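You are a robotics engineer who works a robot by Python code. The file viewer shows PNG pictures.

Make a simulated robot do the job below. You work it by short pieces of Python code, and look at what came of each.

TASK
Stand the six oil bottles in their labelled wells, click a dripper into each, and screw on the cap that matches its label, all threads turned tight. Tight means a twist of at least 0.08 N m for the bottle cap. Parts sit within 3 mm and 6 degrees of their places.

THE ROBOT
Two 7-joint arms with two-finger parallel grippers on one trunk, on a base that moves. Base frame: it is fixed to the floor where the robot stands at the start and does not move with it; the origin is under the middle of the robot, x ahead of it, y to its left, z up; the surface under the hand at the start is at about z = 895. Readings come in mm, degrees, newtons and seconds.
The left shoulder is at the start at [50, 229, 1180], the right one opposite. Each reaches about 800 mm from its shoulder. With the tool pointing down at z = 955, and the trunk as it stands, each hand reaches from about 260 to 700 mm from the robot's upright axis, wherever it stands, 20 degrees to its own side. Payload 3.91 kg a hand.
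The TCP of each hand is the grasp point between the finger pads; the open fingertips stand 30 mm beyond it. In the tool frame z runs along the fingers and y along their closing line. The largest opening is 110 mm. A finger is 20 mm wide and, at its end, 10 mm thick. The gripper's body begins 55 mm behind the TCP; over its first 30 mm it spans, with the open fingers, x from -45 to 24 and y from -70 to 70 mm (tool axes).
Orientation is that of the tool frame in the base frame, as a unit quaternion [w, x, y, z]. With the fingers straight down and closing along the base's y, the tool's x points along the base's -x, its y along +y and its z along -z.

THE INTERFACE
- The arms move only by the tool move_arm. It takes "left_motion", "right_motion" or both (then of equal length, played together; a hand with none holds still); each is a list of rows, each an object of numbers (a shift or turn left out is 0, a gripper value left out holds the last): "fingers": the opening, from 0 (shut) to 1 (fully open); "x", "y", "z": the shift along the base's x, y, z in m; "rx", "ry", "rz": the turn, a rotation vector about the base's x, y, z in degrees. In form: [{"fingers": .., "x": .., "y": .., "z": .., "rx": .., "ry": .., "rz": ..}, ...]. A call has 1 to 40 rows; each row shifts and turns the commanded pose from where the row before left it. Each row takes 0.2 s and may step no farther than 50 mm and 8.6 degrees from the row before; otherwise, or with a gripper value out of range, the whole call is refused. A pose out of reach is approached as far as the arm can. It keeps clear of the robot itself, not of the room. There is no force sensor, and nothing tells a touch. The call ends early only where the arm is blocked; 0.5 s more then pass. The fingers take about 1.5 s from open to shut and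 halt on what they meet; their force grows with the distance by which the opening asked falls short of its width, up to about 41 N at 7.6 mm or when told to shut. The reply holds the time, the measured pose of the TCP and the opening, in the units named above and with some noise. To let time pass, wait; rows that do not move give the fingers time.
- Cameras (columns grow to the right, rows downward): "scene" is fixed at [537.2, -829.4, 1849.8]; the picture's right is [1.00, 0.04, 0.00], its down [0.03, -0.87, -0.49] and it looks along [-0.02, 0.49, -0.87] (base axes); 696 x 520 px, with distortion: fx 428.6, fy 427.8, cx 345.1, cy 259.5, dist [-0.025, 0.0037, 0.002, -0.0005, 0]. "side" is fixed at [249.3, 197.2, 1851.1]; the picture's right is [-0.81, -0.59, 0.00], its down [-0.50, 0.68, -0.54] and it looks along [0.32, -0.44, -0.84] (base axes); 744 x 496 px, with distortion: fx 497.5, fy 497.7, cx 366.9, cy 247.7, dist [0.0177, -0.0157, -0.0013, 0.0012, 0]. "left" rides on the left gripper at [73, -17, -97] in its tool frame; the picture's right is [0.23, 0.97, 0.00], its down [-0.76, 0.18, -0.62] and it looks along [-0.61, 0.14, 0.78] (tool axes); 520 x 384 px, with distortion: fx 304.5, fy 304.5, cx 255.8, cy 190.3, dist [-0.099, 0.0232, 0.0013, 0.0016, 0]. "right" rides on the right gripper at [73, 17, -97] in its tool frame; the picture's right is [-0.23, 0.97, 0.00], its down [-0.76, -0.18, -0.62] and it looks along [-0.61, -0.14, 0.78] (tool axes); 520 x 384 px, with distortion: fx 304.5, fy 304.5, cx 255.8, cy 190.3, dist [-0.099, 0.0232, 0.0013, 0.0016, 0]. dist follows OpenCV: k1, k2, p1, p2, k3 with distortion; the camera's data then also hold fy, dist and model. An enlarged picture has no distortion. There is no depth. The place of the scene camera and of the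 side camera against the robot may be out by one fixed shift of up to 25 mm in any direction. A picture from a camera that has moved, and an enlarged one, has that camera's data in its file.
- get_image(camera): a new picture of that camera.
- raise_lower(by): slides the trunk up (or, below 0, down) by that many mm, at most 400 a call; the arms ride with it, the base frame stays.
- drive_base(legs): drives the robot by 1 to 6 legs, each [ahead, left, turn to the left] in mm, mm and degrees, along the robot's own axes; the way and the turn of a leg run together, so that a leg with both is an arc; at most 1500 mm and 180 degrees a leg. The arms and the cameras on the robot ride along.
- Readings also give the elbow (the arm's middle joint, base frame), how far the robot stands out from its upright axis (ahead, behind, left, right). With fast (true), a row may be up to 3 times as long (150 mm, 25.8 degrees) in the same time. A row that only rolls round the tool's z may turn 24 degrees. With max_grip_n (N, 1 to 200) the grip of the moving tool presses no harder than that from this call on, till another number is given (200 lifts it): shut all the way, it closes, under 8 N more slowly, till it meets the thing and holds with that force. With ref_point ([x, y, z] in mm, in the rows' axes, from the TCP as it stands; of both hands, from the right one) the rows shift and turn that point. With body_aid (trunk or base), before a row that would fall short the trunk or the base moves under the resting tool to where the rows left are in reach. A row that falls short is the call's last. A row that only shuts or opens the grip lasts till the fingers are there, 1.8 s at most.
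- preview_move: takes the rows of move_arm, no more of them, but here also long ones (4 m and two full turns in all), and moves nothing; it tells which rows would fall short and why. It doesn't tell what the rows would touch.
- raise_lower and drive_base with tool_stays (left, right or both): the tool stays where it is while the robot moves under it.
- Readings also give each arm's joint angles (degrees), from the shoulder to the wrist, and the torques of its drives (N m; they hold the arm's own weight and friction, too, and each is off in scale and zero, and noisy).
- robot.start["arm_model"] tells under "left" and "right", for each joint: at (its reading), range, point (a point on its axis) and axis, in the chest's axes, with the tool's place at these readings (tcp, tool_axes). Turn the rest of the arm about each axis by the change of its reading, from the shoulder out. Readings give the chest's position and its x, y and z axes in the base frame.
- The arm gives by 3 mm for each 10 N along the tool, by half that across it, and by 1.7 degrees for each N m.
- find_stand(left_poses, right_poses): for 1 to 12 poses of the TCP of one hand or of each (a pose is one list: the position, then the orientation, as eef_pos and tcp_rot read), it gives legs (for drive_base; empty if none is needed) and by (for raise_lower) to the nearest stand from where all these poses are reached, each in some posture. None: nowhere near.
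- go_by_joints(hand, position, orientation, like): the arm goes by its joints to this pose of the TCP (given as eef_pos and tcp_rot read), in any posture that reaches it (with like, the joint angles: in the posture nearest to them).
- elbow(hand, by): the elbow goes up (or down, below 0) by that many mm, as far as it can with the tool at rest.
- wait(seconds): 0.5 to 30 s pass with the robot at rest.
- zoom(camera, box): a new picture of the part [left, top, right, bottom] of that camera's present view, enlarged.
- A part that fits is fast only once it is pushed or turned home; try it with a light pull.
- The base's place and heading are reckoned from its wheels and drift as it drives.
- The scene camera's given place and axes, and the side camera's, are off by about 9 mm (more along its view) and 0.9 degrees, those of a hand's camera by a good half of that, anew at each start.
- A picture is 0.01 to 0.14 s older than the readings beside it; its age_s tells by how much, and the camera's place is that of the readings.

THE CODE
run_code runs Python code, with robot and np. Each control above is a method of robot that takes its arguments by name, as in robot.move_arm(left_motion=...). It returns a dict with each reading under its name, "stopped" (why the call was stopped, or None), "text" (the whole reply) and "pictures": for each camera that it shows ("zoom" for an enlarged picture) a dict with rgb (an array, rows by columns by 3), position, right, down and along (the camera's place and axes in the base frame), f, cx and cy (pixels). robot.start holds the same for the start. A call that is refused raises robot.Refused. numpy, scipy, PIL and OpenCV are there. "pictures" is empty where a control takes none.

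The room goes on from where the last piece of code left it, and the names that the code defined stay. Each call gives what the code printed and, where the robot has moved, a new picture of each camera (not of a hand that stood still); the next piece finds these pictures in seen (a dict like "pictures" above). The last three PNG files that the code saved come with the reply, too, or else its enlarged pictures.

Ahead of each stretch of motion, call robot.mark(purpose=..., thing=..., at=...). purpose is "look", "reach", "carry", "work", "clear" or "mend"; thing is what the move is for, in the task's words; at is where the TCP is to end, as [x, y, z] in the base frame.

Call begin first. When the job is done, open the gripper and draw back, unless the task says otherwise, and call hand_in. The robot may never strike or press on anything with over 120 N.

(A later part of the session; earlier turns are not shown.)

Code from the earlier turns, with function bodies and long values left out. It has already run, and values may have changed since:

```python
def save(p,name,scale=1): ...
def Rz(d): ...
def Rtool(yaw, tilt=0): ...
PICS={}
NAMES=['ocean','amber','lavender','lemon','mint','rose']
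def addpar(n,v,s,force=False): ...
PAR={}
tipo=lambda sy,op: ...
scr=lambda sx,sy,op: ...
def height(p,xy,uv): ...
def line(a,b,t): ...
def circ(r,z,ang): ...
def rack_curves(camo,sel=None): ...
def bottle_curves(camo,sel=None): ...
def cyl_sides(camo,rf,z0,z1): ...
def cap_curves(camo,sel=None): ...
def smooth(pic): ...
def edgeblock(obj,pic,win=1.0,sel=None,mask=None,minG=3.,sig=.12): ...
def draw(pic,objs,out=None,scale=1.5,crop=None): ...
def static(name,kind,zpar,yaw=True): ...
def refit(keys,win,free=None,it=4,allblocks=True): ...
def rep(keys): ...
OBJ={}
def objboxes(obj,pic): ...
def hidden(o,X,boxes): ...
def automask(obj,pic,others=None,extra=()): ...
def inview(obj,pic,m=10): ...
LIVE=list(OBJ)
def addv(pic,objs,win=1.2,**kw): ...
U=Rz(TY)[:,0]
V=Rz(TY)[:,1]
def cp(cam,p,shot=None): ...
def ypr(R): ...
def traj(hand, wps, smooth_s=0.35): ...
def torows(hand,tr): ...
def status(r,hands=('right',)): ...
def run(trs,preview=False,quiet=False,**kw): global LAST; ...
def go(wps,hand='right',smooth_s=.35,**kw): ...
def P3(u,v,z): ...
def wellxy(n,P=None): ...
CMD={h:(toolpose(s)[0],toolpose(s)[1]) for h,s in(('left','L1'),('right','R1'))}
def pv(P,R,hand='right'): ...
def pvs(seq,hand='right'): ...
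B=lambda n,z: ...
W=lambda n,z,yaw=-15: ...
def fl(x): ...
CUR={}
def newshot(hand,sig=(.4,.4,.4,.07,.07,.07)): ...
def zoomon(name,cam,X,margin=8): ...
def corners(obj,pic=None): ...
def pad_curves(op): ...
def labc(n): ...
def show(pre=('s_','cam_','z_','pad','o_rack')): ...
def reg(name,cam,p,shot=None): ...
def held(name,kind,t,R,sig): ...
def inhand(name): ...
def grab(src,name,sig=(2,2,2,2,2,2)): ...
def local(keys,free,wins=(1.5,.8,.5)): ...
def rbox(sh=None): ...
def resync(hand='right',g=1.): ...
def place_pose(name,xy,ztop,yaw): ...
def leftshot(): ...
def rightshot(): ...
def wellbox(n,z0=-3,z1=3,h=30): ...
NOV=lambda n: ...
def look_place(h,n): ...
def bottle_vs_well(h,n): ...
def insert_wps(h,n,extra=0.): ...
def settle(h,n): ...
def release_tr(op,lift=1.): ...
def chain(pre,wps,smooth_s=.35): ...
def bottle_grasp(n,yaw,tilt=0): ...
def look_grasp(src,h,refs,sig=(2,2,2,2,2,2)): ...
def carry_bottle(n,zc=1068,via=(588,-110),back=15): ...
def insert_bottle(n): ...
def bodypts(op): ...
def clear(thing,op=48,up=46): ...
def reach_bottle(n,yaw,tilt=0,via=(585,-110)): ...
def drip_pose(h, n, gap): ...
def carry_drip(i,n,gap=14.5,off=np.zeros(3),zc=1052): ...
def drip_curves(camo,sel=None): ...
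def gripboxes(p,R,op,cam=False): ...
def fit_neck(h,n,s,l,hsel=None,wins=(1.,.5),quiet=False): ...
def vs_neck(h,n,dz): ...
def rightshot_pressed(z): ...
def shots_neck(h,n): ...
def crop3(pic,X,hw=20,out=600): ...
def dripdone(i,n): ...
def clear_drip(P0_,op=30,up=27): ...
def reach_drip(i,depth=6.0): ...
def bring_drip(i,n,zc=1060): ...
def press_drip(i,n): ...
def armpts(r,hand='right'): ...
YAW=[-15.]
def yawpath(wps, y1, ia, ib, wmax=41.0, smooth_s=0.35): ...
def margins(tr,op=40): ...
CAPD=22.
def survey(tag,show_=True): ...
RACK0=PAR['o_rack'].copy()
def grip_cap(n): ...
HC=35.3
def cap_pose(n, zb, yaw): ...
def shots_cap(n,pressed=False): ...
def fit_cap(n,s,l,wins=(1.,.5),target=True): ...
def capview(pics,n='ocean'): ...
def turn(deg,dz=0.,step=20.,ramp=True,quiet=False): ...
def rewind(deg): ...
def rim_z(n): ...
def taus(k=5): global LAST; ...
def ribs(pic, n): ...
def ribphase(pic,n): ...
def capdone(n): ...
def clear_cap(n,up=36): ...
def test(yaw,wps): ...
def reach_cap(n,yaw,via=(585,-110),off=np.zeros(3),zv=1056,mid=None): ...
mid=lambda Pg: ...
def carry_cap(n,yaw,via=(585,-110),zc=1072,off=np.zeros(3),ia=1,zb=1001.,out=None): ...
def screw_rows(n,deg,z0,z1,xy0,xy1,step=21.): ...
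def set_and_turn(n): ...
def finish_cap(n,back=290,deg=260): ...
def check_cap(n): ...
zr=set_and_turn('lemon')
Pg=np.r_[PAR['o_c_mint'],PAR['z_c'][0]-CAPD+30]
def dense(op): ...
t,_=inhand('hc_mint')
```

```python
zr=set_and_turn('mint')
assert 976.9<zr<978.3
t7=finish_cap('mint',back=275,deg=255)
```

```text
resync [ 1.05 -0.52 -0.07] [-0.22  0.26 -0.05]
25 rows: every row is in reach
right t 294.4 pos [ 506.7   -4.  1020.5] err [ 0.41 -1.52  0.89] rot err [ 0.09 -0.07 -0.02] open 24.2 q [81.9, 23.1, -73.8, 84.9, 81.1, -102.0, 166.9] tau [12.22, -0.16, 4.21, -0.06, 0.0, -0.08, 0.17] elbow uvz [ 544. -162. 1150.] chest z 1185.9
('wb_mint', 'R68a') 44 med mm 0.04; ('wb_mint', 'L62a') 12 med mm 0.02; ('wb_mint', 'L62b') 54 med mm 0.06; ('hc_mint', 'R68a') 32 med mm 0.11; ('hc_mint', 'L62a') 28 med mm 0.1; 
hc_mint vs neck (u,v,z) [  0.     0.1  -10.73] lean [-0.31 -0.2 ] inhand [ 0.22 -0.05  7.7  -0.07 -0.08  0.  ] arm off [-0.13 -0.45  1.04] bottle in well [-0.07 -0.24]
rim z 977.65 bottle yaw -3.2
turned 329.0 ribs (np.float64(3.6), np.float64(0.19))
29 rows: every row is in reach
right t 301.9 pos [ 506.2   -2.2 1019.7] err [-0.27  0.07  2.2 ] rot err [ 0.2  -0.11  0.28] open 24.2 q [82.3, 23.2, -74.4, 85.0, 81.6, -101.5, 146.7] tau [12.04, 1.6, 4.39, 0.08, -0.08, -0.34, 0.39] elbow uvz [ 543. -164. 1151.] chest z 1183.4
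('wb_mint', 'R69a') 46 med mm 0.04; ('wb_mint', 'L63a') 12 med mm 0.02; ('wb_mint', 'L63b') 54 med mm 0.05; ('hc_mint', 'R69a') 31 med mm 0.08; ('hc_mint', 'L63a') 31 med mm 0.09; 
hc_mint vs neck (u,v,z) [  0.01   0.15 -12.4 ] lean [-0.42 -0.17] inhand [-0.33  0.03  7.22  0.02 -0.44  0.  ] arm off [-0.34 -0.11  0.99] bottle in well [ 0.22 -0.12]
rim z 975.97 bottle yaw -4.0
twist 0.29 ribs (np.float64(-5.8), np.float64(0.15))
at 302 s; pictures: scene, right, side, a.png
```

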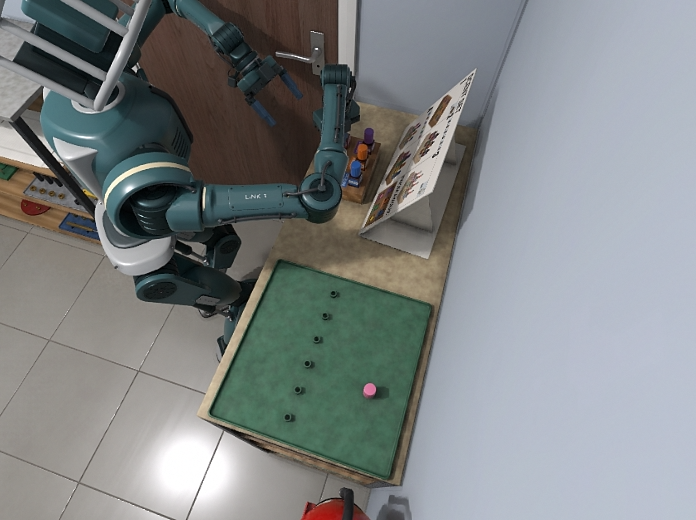

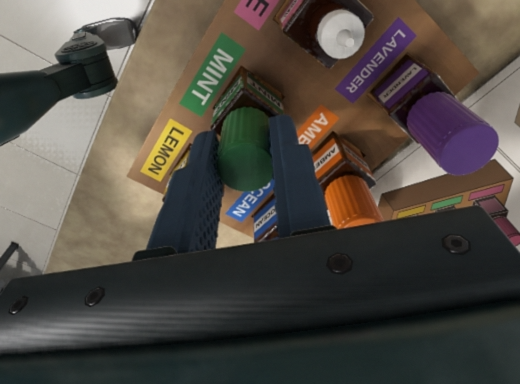

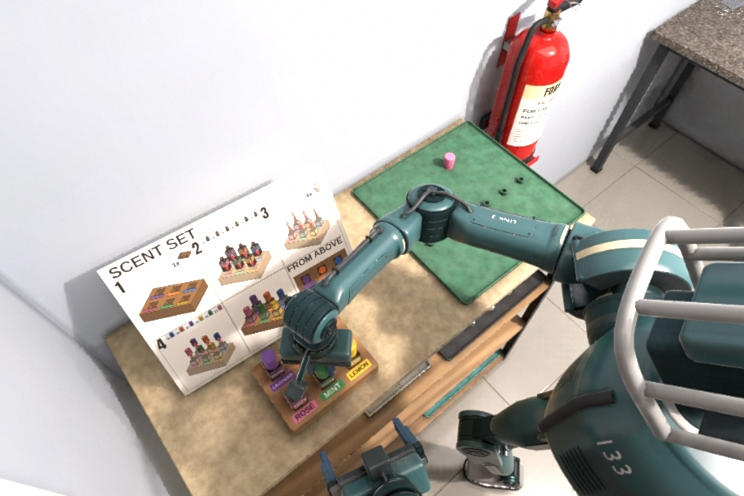

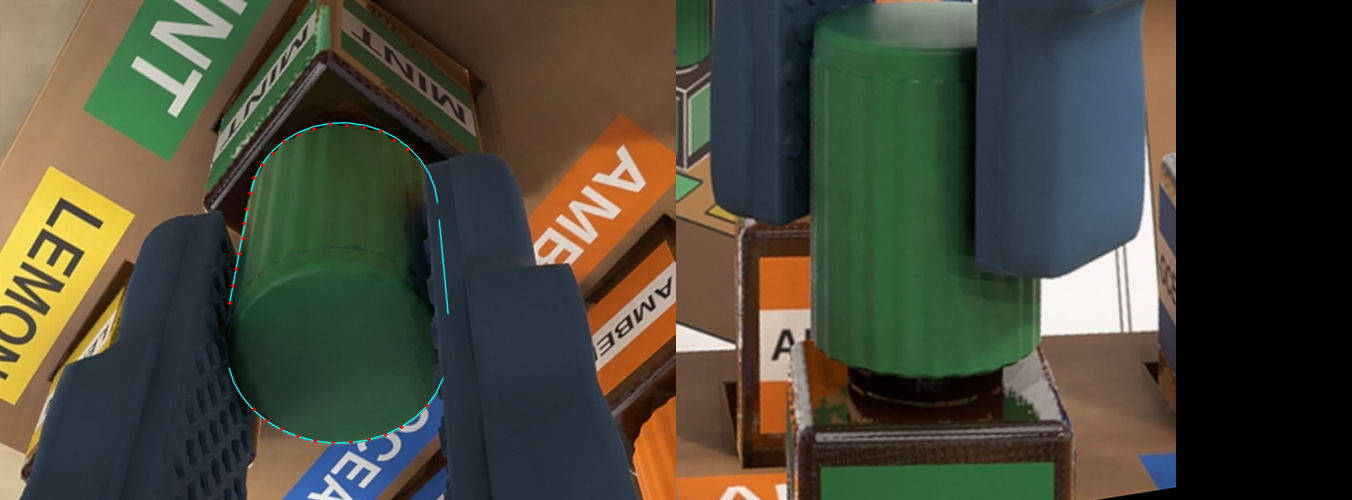

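```python
clear_cap('mint')
reach_cap('rose',75,via=(570,-110),off=np.array([-.2,.4,.3]))
ks=survey('w7');print('rack since the start',PAR['o_rack']-RACK0)
grip_cap('rose')
t,_=inhand('hc_rose');assert 23<LAST['right_opening']<26 and abs(t[0])<1.5
e=carry_cap('rose',245,via=(580,-110),zc=1072,off=np.array([0,-.3,0]))
```

```text
margins wall 51 hose 94 ext 109 sheet 68 left hand 98
22 rows: every row is in reach
right t 308.0 pos [ 609.8 -629.4  969.7] err [ 1.22 -0.17  1.21] rot err [0.04 0.32 0.21] open 40.1 q [69.7, 99.5, -79.0, 74.2, 95.8, -82.5, -70.6] tau [2.75, 5.91, 4.94, -1.09, -0.23, 0.15, 0.14] elbow uvz [ 466. -529. 1197.] chest z 1183.9
('c_rose', 'R70a') 48 med mm 0.04; 
arm off [ 0.47 -0.11  0.28] [0.08 0.35 0.25]
rack moved [ 0.01  0.   -0.  ] left [ 353.98   72.87 1068.12]
ocean [-0.05  0.17] -3.1 | amber [0.05 0.03] -3.6 | lavender [0.09 0.04] -3.5 | lemon [ 0.01 -0.02] -3.5 | mint [-0.01  0.  ] -3.6 | rose [ 0.87 -0.6 ] -0.4 | 
rack since the start [ 0.05 -0.04 -0.03]
resync [ 0.47 -0.11  0.28] [0.08 0.35 0.25]
right t 310.2 pos [ 607.9 -627.2  943.4] err [-0.45  1.66  0.61] rot err [ 0.05 -0.25 -0.37] open 24.1 q [67.8, 99.2, -82.3, 74.5, 97.3, -77.1, -69.9] tau [2.51, 6.23, 5.04, -1.61, -0.06, 0.09, 0.05] elbow uvz [ 468. -532. 1198.] chest z 1183.9
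('hc_rose', 'R71a') 33 med mm 0.03; 
in hand [ 0.38 -0.03  8.51] [ 0.19 -0.23  0.  ] arm off [-0.14  0.64  0.47]
margins wall 51 hose 94 ext 110 sheet 50 left hand 74
26 rows: every row is in reach
right t 315.9 pos [ 523.3   57.  1044.5] err [ 0.23  0.6  -0.31] rot err [ 0.07  0.32 -0.16] open 24.1 q [91.9, 11.8, -81.8, 65.1, 88.4, -98.6, -161.3] tau [14.42, 0.52, 4.72, -0.32, -0.21, 0.17, 0.13] elbow uvz [ 516. -107. 1192.] chest z 1178.5
('wb_rose', 'R72a') 50 med mm 0.08; ('wb_rose', 'L65a') 12 med mm 0.03; ('wb_rose', 'L65b') 54 med mm 0.05; ('hc_rose', 'R72a') 31 med mm 0.06; ('hc_rose', 'L65a') 28 med mm 0.08; 
hc_rose vs neck (u,v,z) [-0.3  -0.55 12.89] lean [0.06 0.17] inhand [ 0.43 -0.01  8.51 -0.02 -0.07  0.  ] arm off [-0.33 -0.78  0.27] bottle in well [ 0.9  -0.68]
rim z 1001.27 bottle yaw -0.5
at 316 s; pictures: scene, right, side, a.png
```

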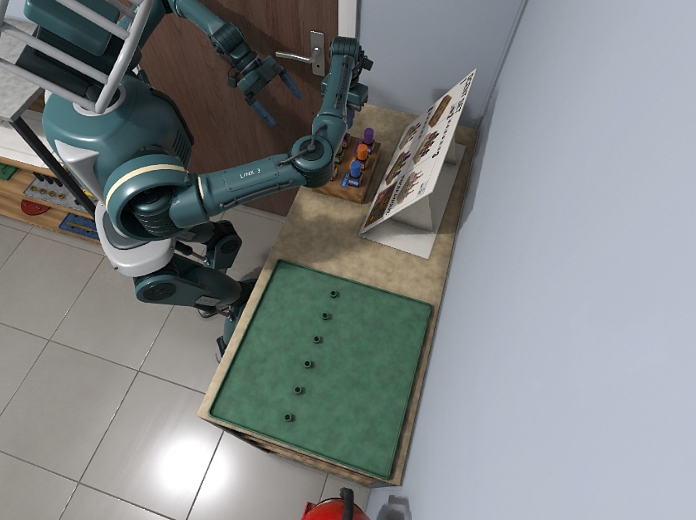

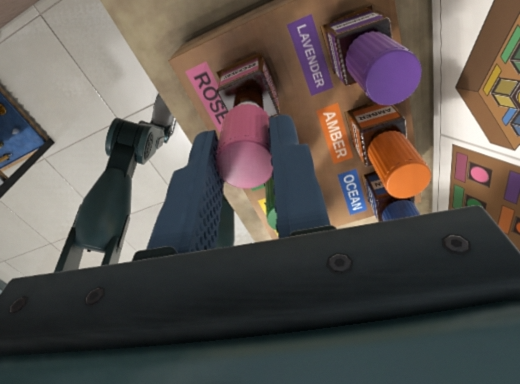

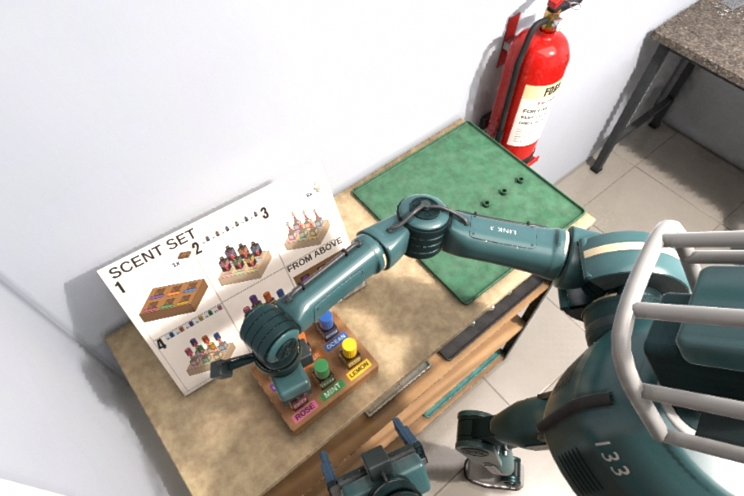

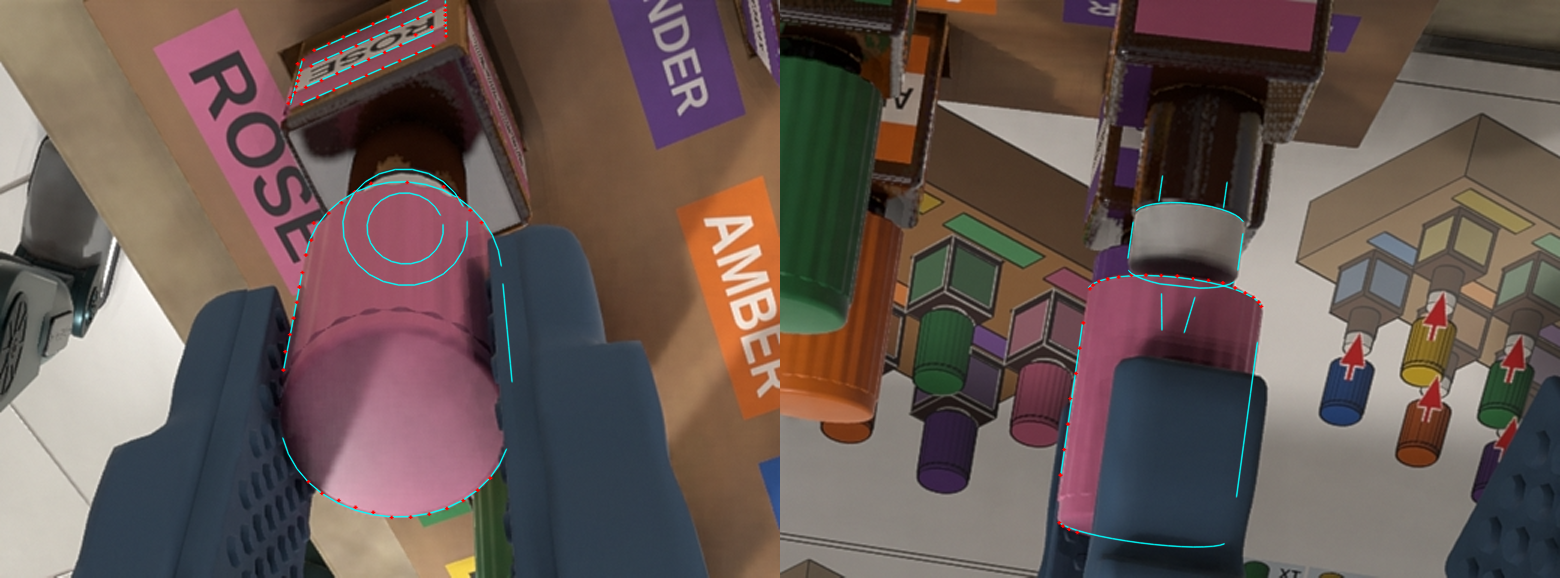

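```python
zr=set_and_turn('rose')
assert 976.9<zr<978.3
t7=finish_cap('rose',back=275,deg=256)
```

```text
resync [-0.33 -0.78  0.27] [-0.1   0.35 -0.28]
25 rows: every row is in reach
right t 321.2 pos [ 522.6   57.1 1020.9] err [-0.35  0.71  0.52] rot err [ 0.16  0.01 -0.03] open 24.1 q [85.4, 11.2, -74.6, 65.8, 79.9, -101.2, 166.1] tau [13.09, -0.11, 4.17, 0.53, -0.16, -0.05, 0.14] elbow uvz [ 512. -109. 1156.] chest z 1174.7
('wb_rose', 'R73a') 29 med mm 0.02; ('wb_rose', 'L66a') 12 med mm 0.01; ('wb_rose', 'L66b') 54 med mm 0.05; ('hc_rose', 'R73a') 33 med mm 0.06; ('hc_rose', 'L66a') 29 med mm 0.06; 
hc_rose vs neck (u,v,z) [ -0.01   0.08 -10.78] lean [-0.01  0.07] inhand [ 0.53 -0.    8.34  0.19 -0.19  0.  ] arm off [ 0.29 -0.35  0.85] bottle in well [ 0.8  -0.63]
rim z 977.59 bottle yaw -1.5
turned 328.0 ribs (np.float64(-2.2), np.float64(0.29))
30 rows: every row is in reach
right t 328.8 pos [ 522.5   58.5 1018.5] err [0.14 1.03 0.23] rot err [0.12 0.19 0.56] open 24.3 q [84.5, 10.9, -74.4, 65.5, 79.1, -100.8, 146.3] tau [15.6, 0.17, 4.68, -0.13, -0.39, 0.34, 0.36] elbow uvz [ 507. -102. 1156.] chest z 1181.1
('wb_rose', 'R74a') 40 med mm 0.03; ('wb_rose', 'L67a') 16 med mm 0.03; ('wb_rose', 'L67b') 54 med mm 0.06; ('hc_rose', 'R74a') 33 med mm 0.05; ('hc_rose', 'L67a') 28 med mm 0.11; 
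hc_rose vs neck (u,v,z) [ -0.11   0.14 -12.52] lean [-0.11  0.22] inhand [ 0.31  0.01  8.04  0.17 -0.38  0.  ] arm off [ 0.56 -0.17  0.92] bottle in well [0.33 0.1 ]
rim z 975.86 bottle yaw -3.9
twist 0.26 ribs (np.float64(2.6), np.float64(0.23))
at 329 s; pictures: scene, right, side, a.png
```

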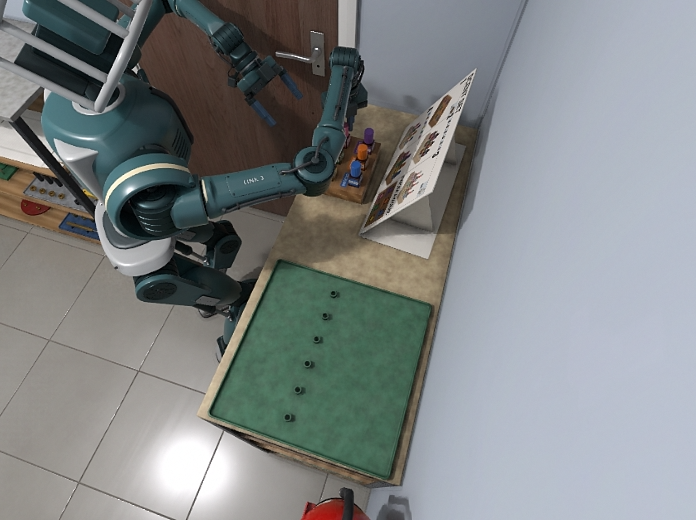

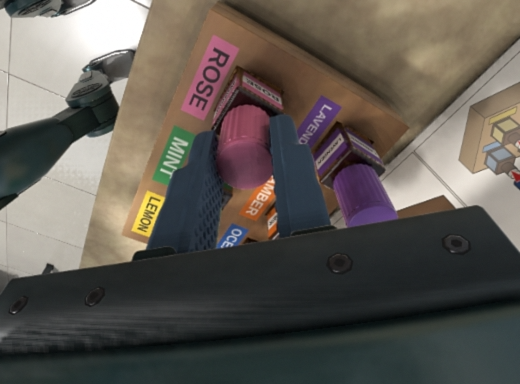

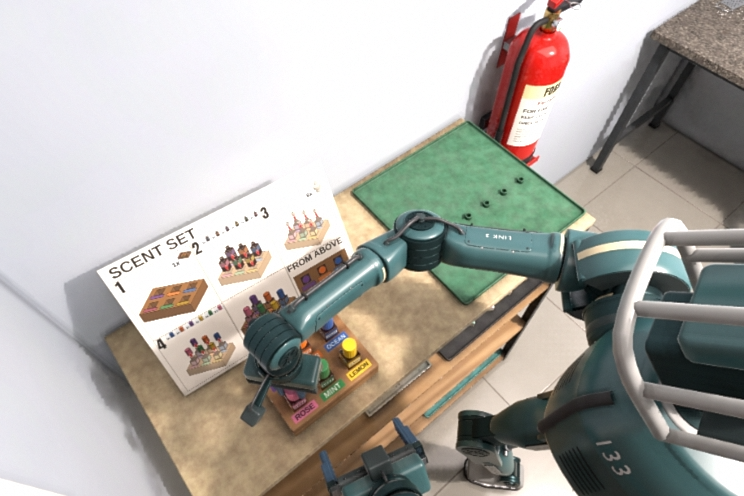

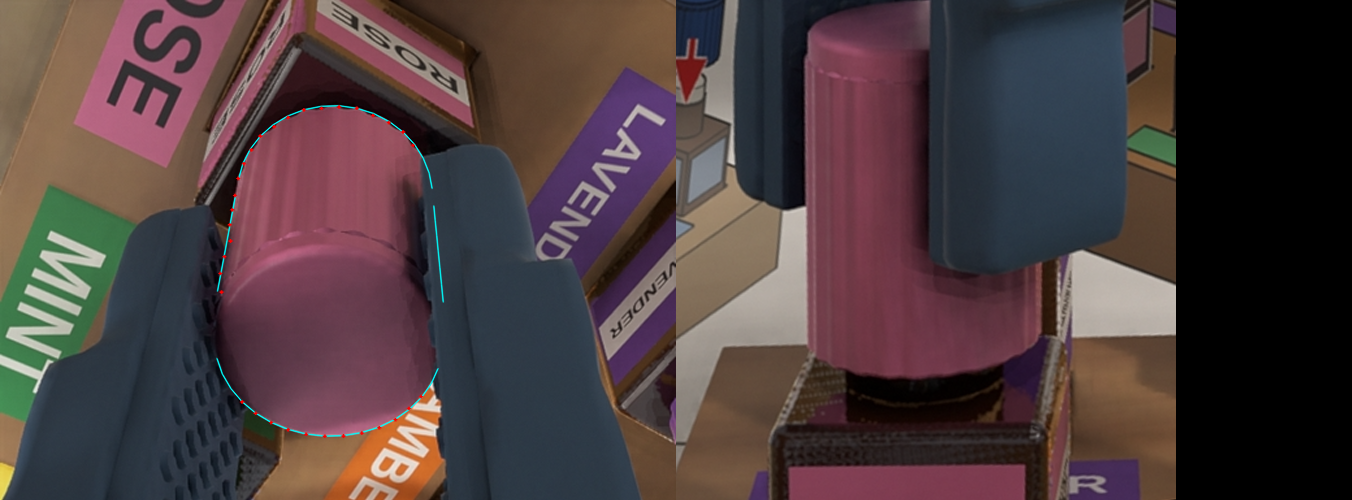

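```python
p,R=CMD['right'];Pe=P3(520,-120,1075)
tr=chain([(p,R,38)],[dict(p=p+[0,0,45],v=130),dict(p=p+[0,0,56]-40*V,f=110),dict(p=Pe)])
r=run({'right':tr},preview=True);assert 'every row' in r['text'] and margins(tr,110)>20
robot.mark(purpose='clear',thing='rose bottle cap',at=[float(x) for x in Pe])
run({'right':tr});capdone('rose')
ks=survey('w8',False);print('rack since the start',PAR['o_rack']-RACK0)
l=CUR['left'];zoomon(l+'c','left',np.vstack([corners('wc_'+n) for n in NAMES]+[corners('rack')[1::2]]),2)
for n in NAMES:
    addpar('f_'+n,[*PAR['o_wb_'+n][:2],PAR['z_wc'][0]],[2,2,2],True)
    OBJ['fc_'+n]=dict(kind='cap',deps=lambda pic,n=n:['f_'+n],pose=lambda P,pic,n=n:(P['f_'+n].copy(),np.eye(3)))
    oo=[o for o in LIVE if o not in('wc_'+n,'wb_'+n)];kk=[]
    for pic in('sd_w8','sc_w8',l+'c'): kk+=addv(pic,['fc_'+n],1.,others=oo)
    local(kk,['f_'+n],(1.,.6));f=PAR['f_'+n];print(n,'cap off the well centre',Rz(15)[:2,:2]@(f[:2]-wellxy(n)),'rim z',round(f[2]-HC,2))
save(PICS['sd_w8']['p'],'a.png',1.3);save(PICS[l+'c']['p']['rgb'][::-1,::-1],'b.png',2);save(PICS['sc_w8']['p'],'c.png',1.3)
```

```text
12 rows: every row is in reach
margins wall 281 hose 522 ext 526 sheet 101 left hand 75
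right t 331.9 pos [ 470.9 -249.1 1075. ] err [-0.45  1.15  0.  ] rot err [0.38 0.17 0.15] open 109.9 q [94.1, 70.6, -76.7, 124.7, 101.3, -102.9, 149.4] tau [7.47, -0.7, 4.54, -1.81, -0.04, 0.02, 0.14] elbow uvz [ 554. -413. 1192.] chest z 1179.7
rack moved [-0.    0.03 -0.03] left [ 353.89   72.83 1067.81]
ocean [-0.11  0.17] -3.2 | amber [-0.01  0.02] -3.7 | lavender [0. 0.] -3.6 | lemon [ 0.09 -0.06] -3.3 | mint [-0.03 -0.03] -3.6 | rose [ 0.07 -0.08] -3.8 | 
rack since the start [ 0.05 -0.02 -0.05]
ocean cap off the well centre [-0.13  0.03] rim z 975.86
amber cap off the well centre [ 0.01 -0.02] rim z 975.85
lavender cap off the well centre [0.01 0.06] rim z 975.73
lemon cap off the well centre [ 0.17 -0.12] rim z 975.79
mint cap off the well centre [-0.05  0.1 ] rim z 975.8
rose cap off the well centre [-0.06 -0.09] rim z 975.85
at 332 s; pictures: scene, right, side, a.png, b.png, c.png
```

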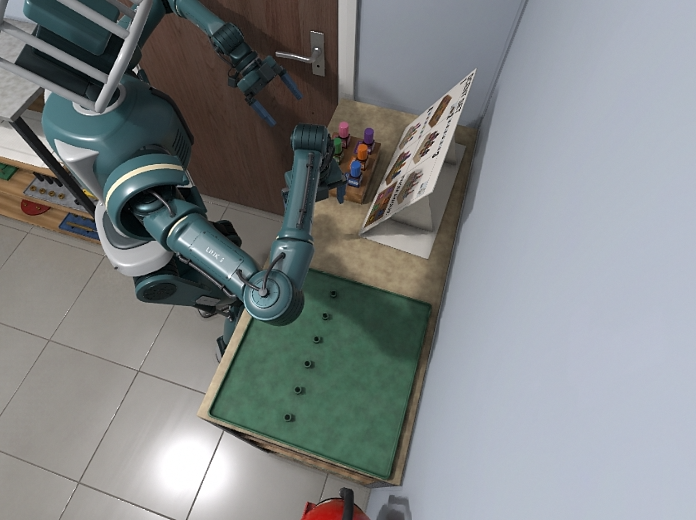

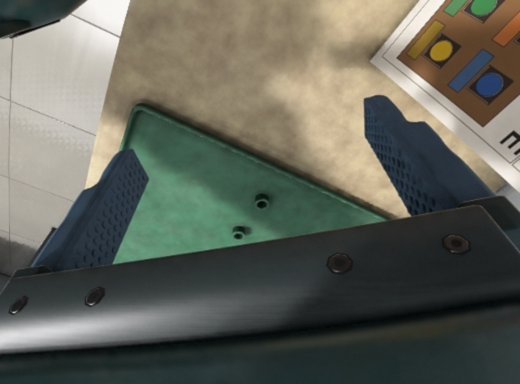

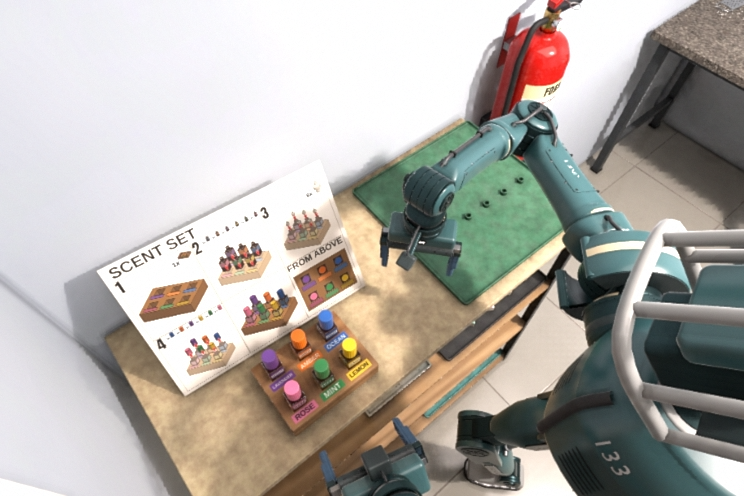

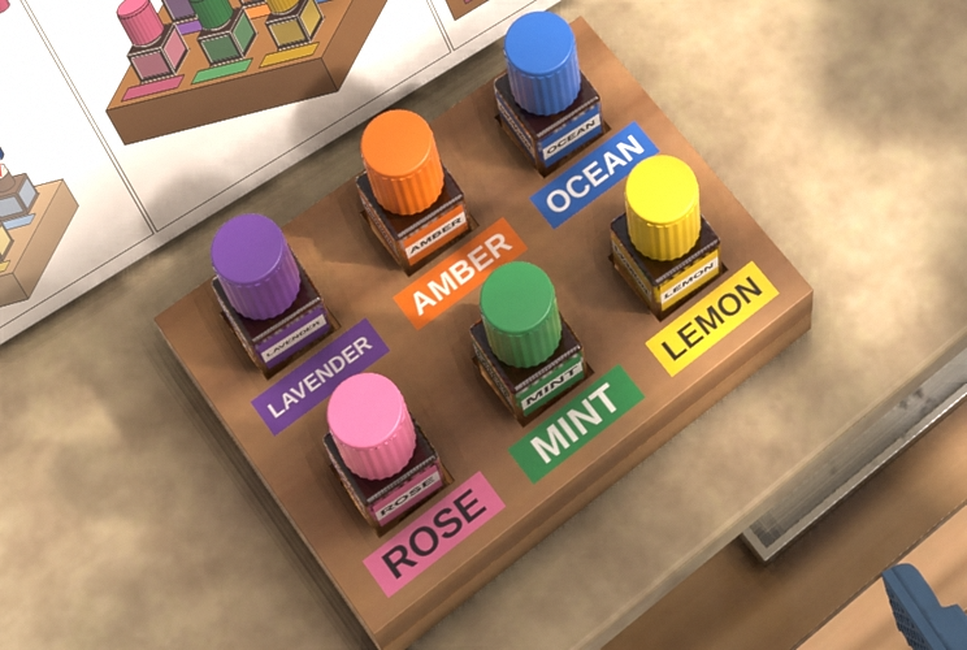

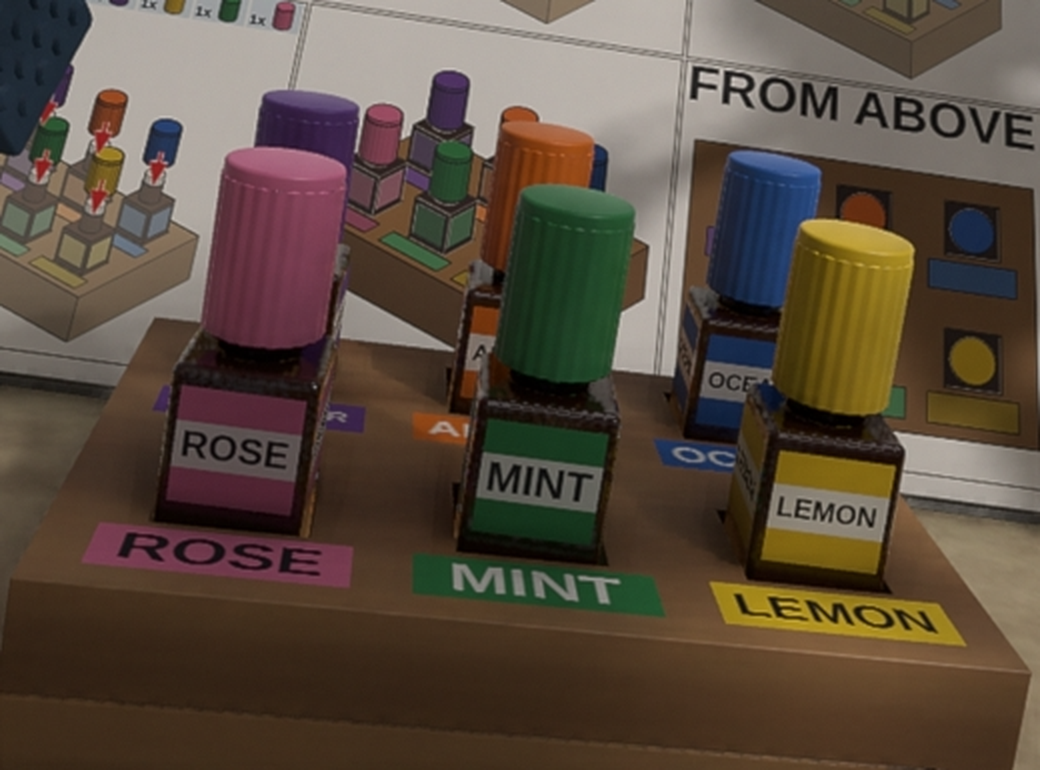

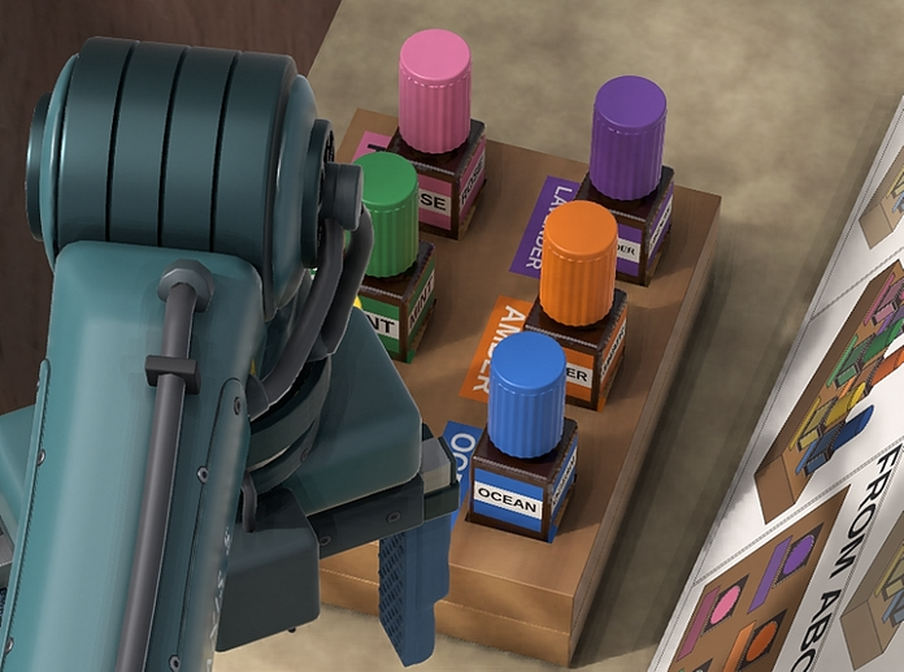

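Request:
hand_in()

```text
Handed in.
```

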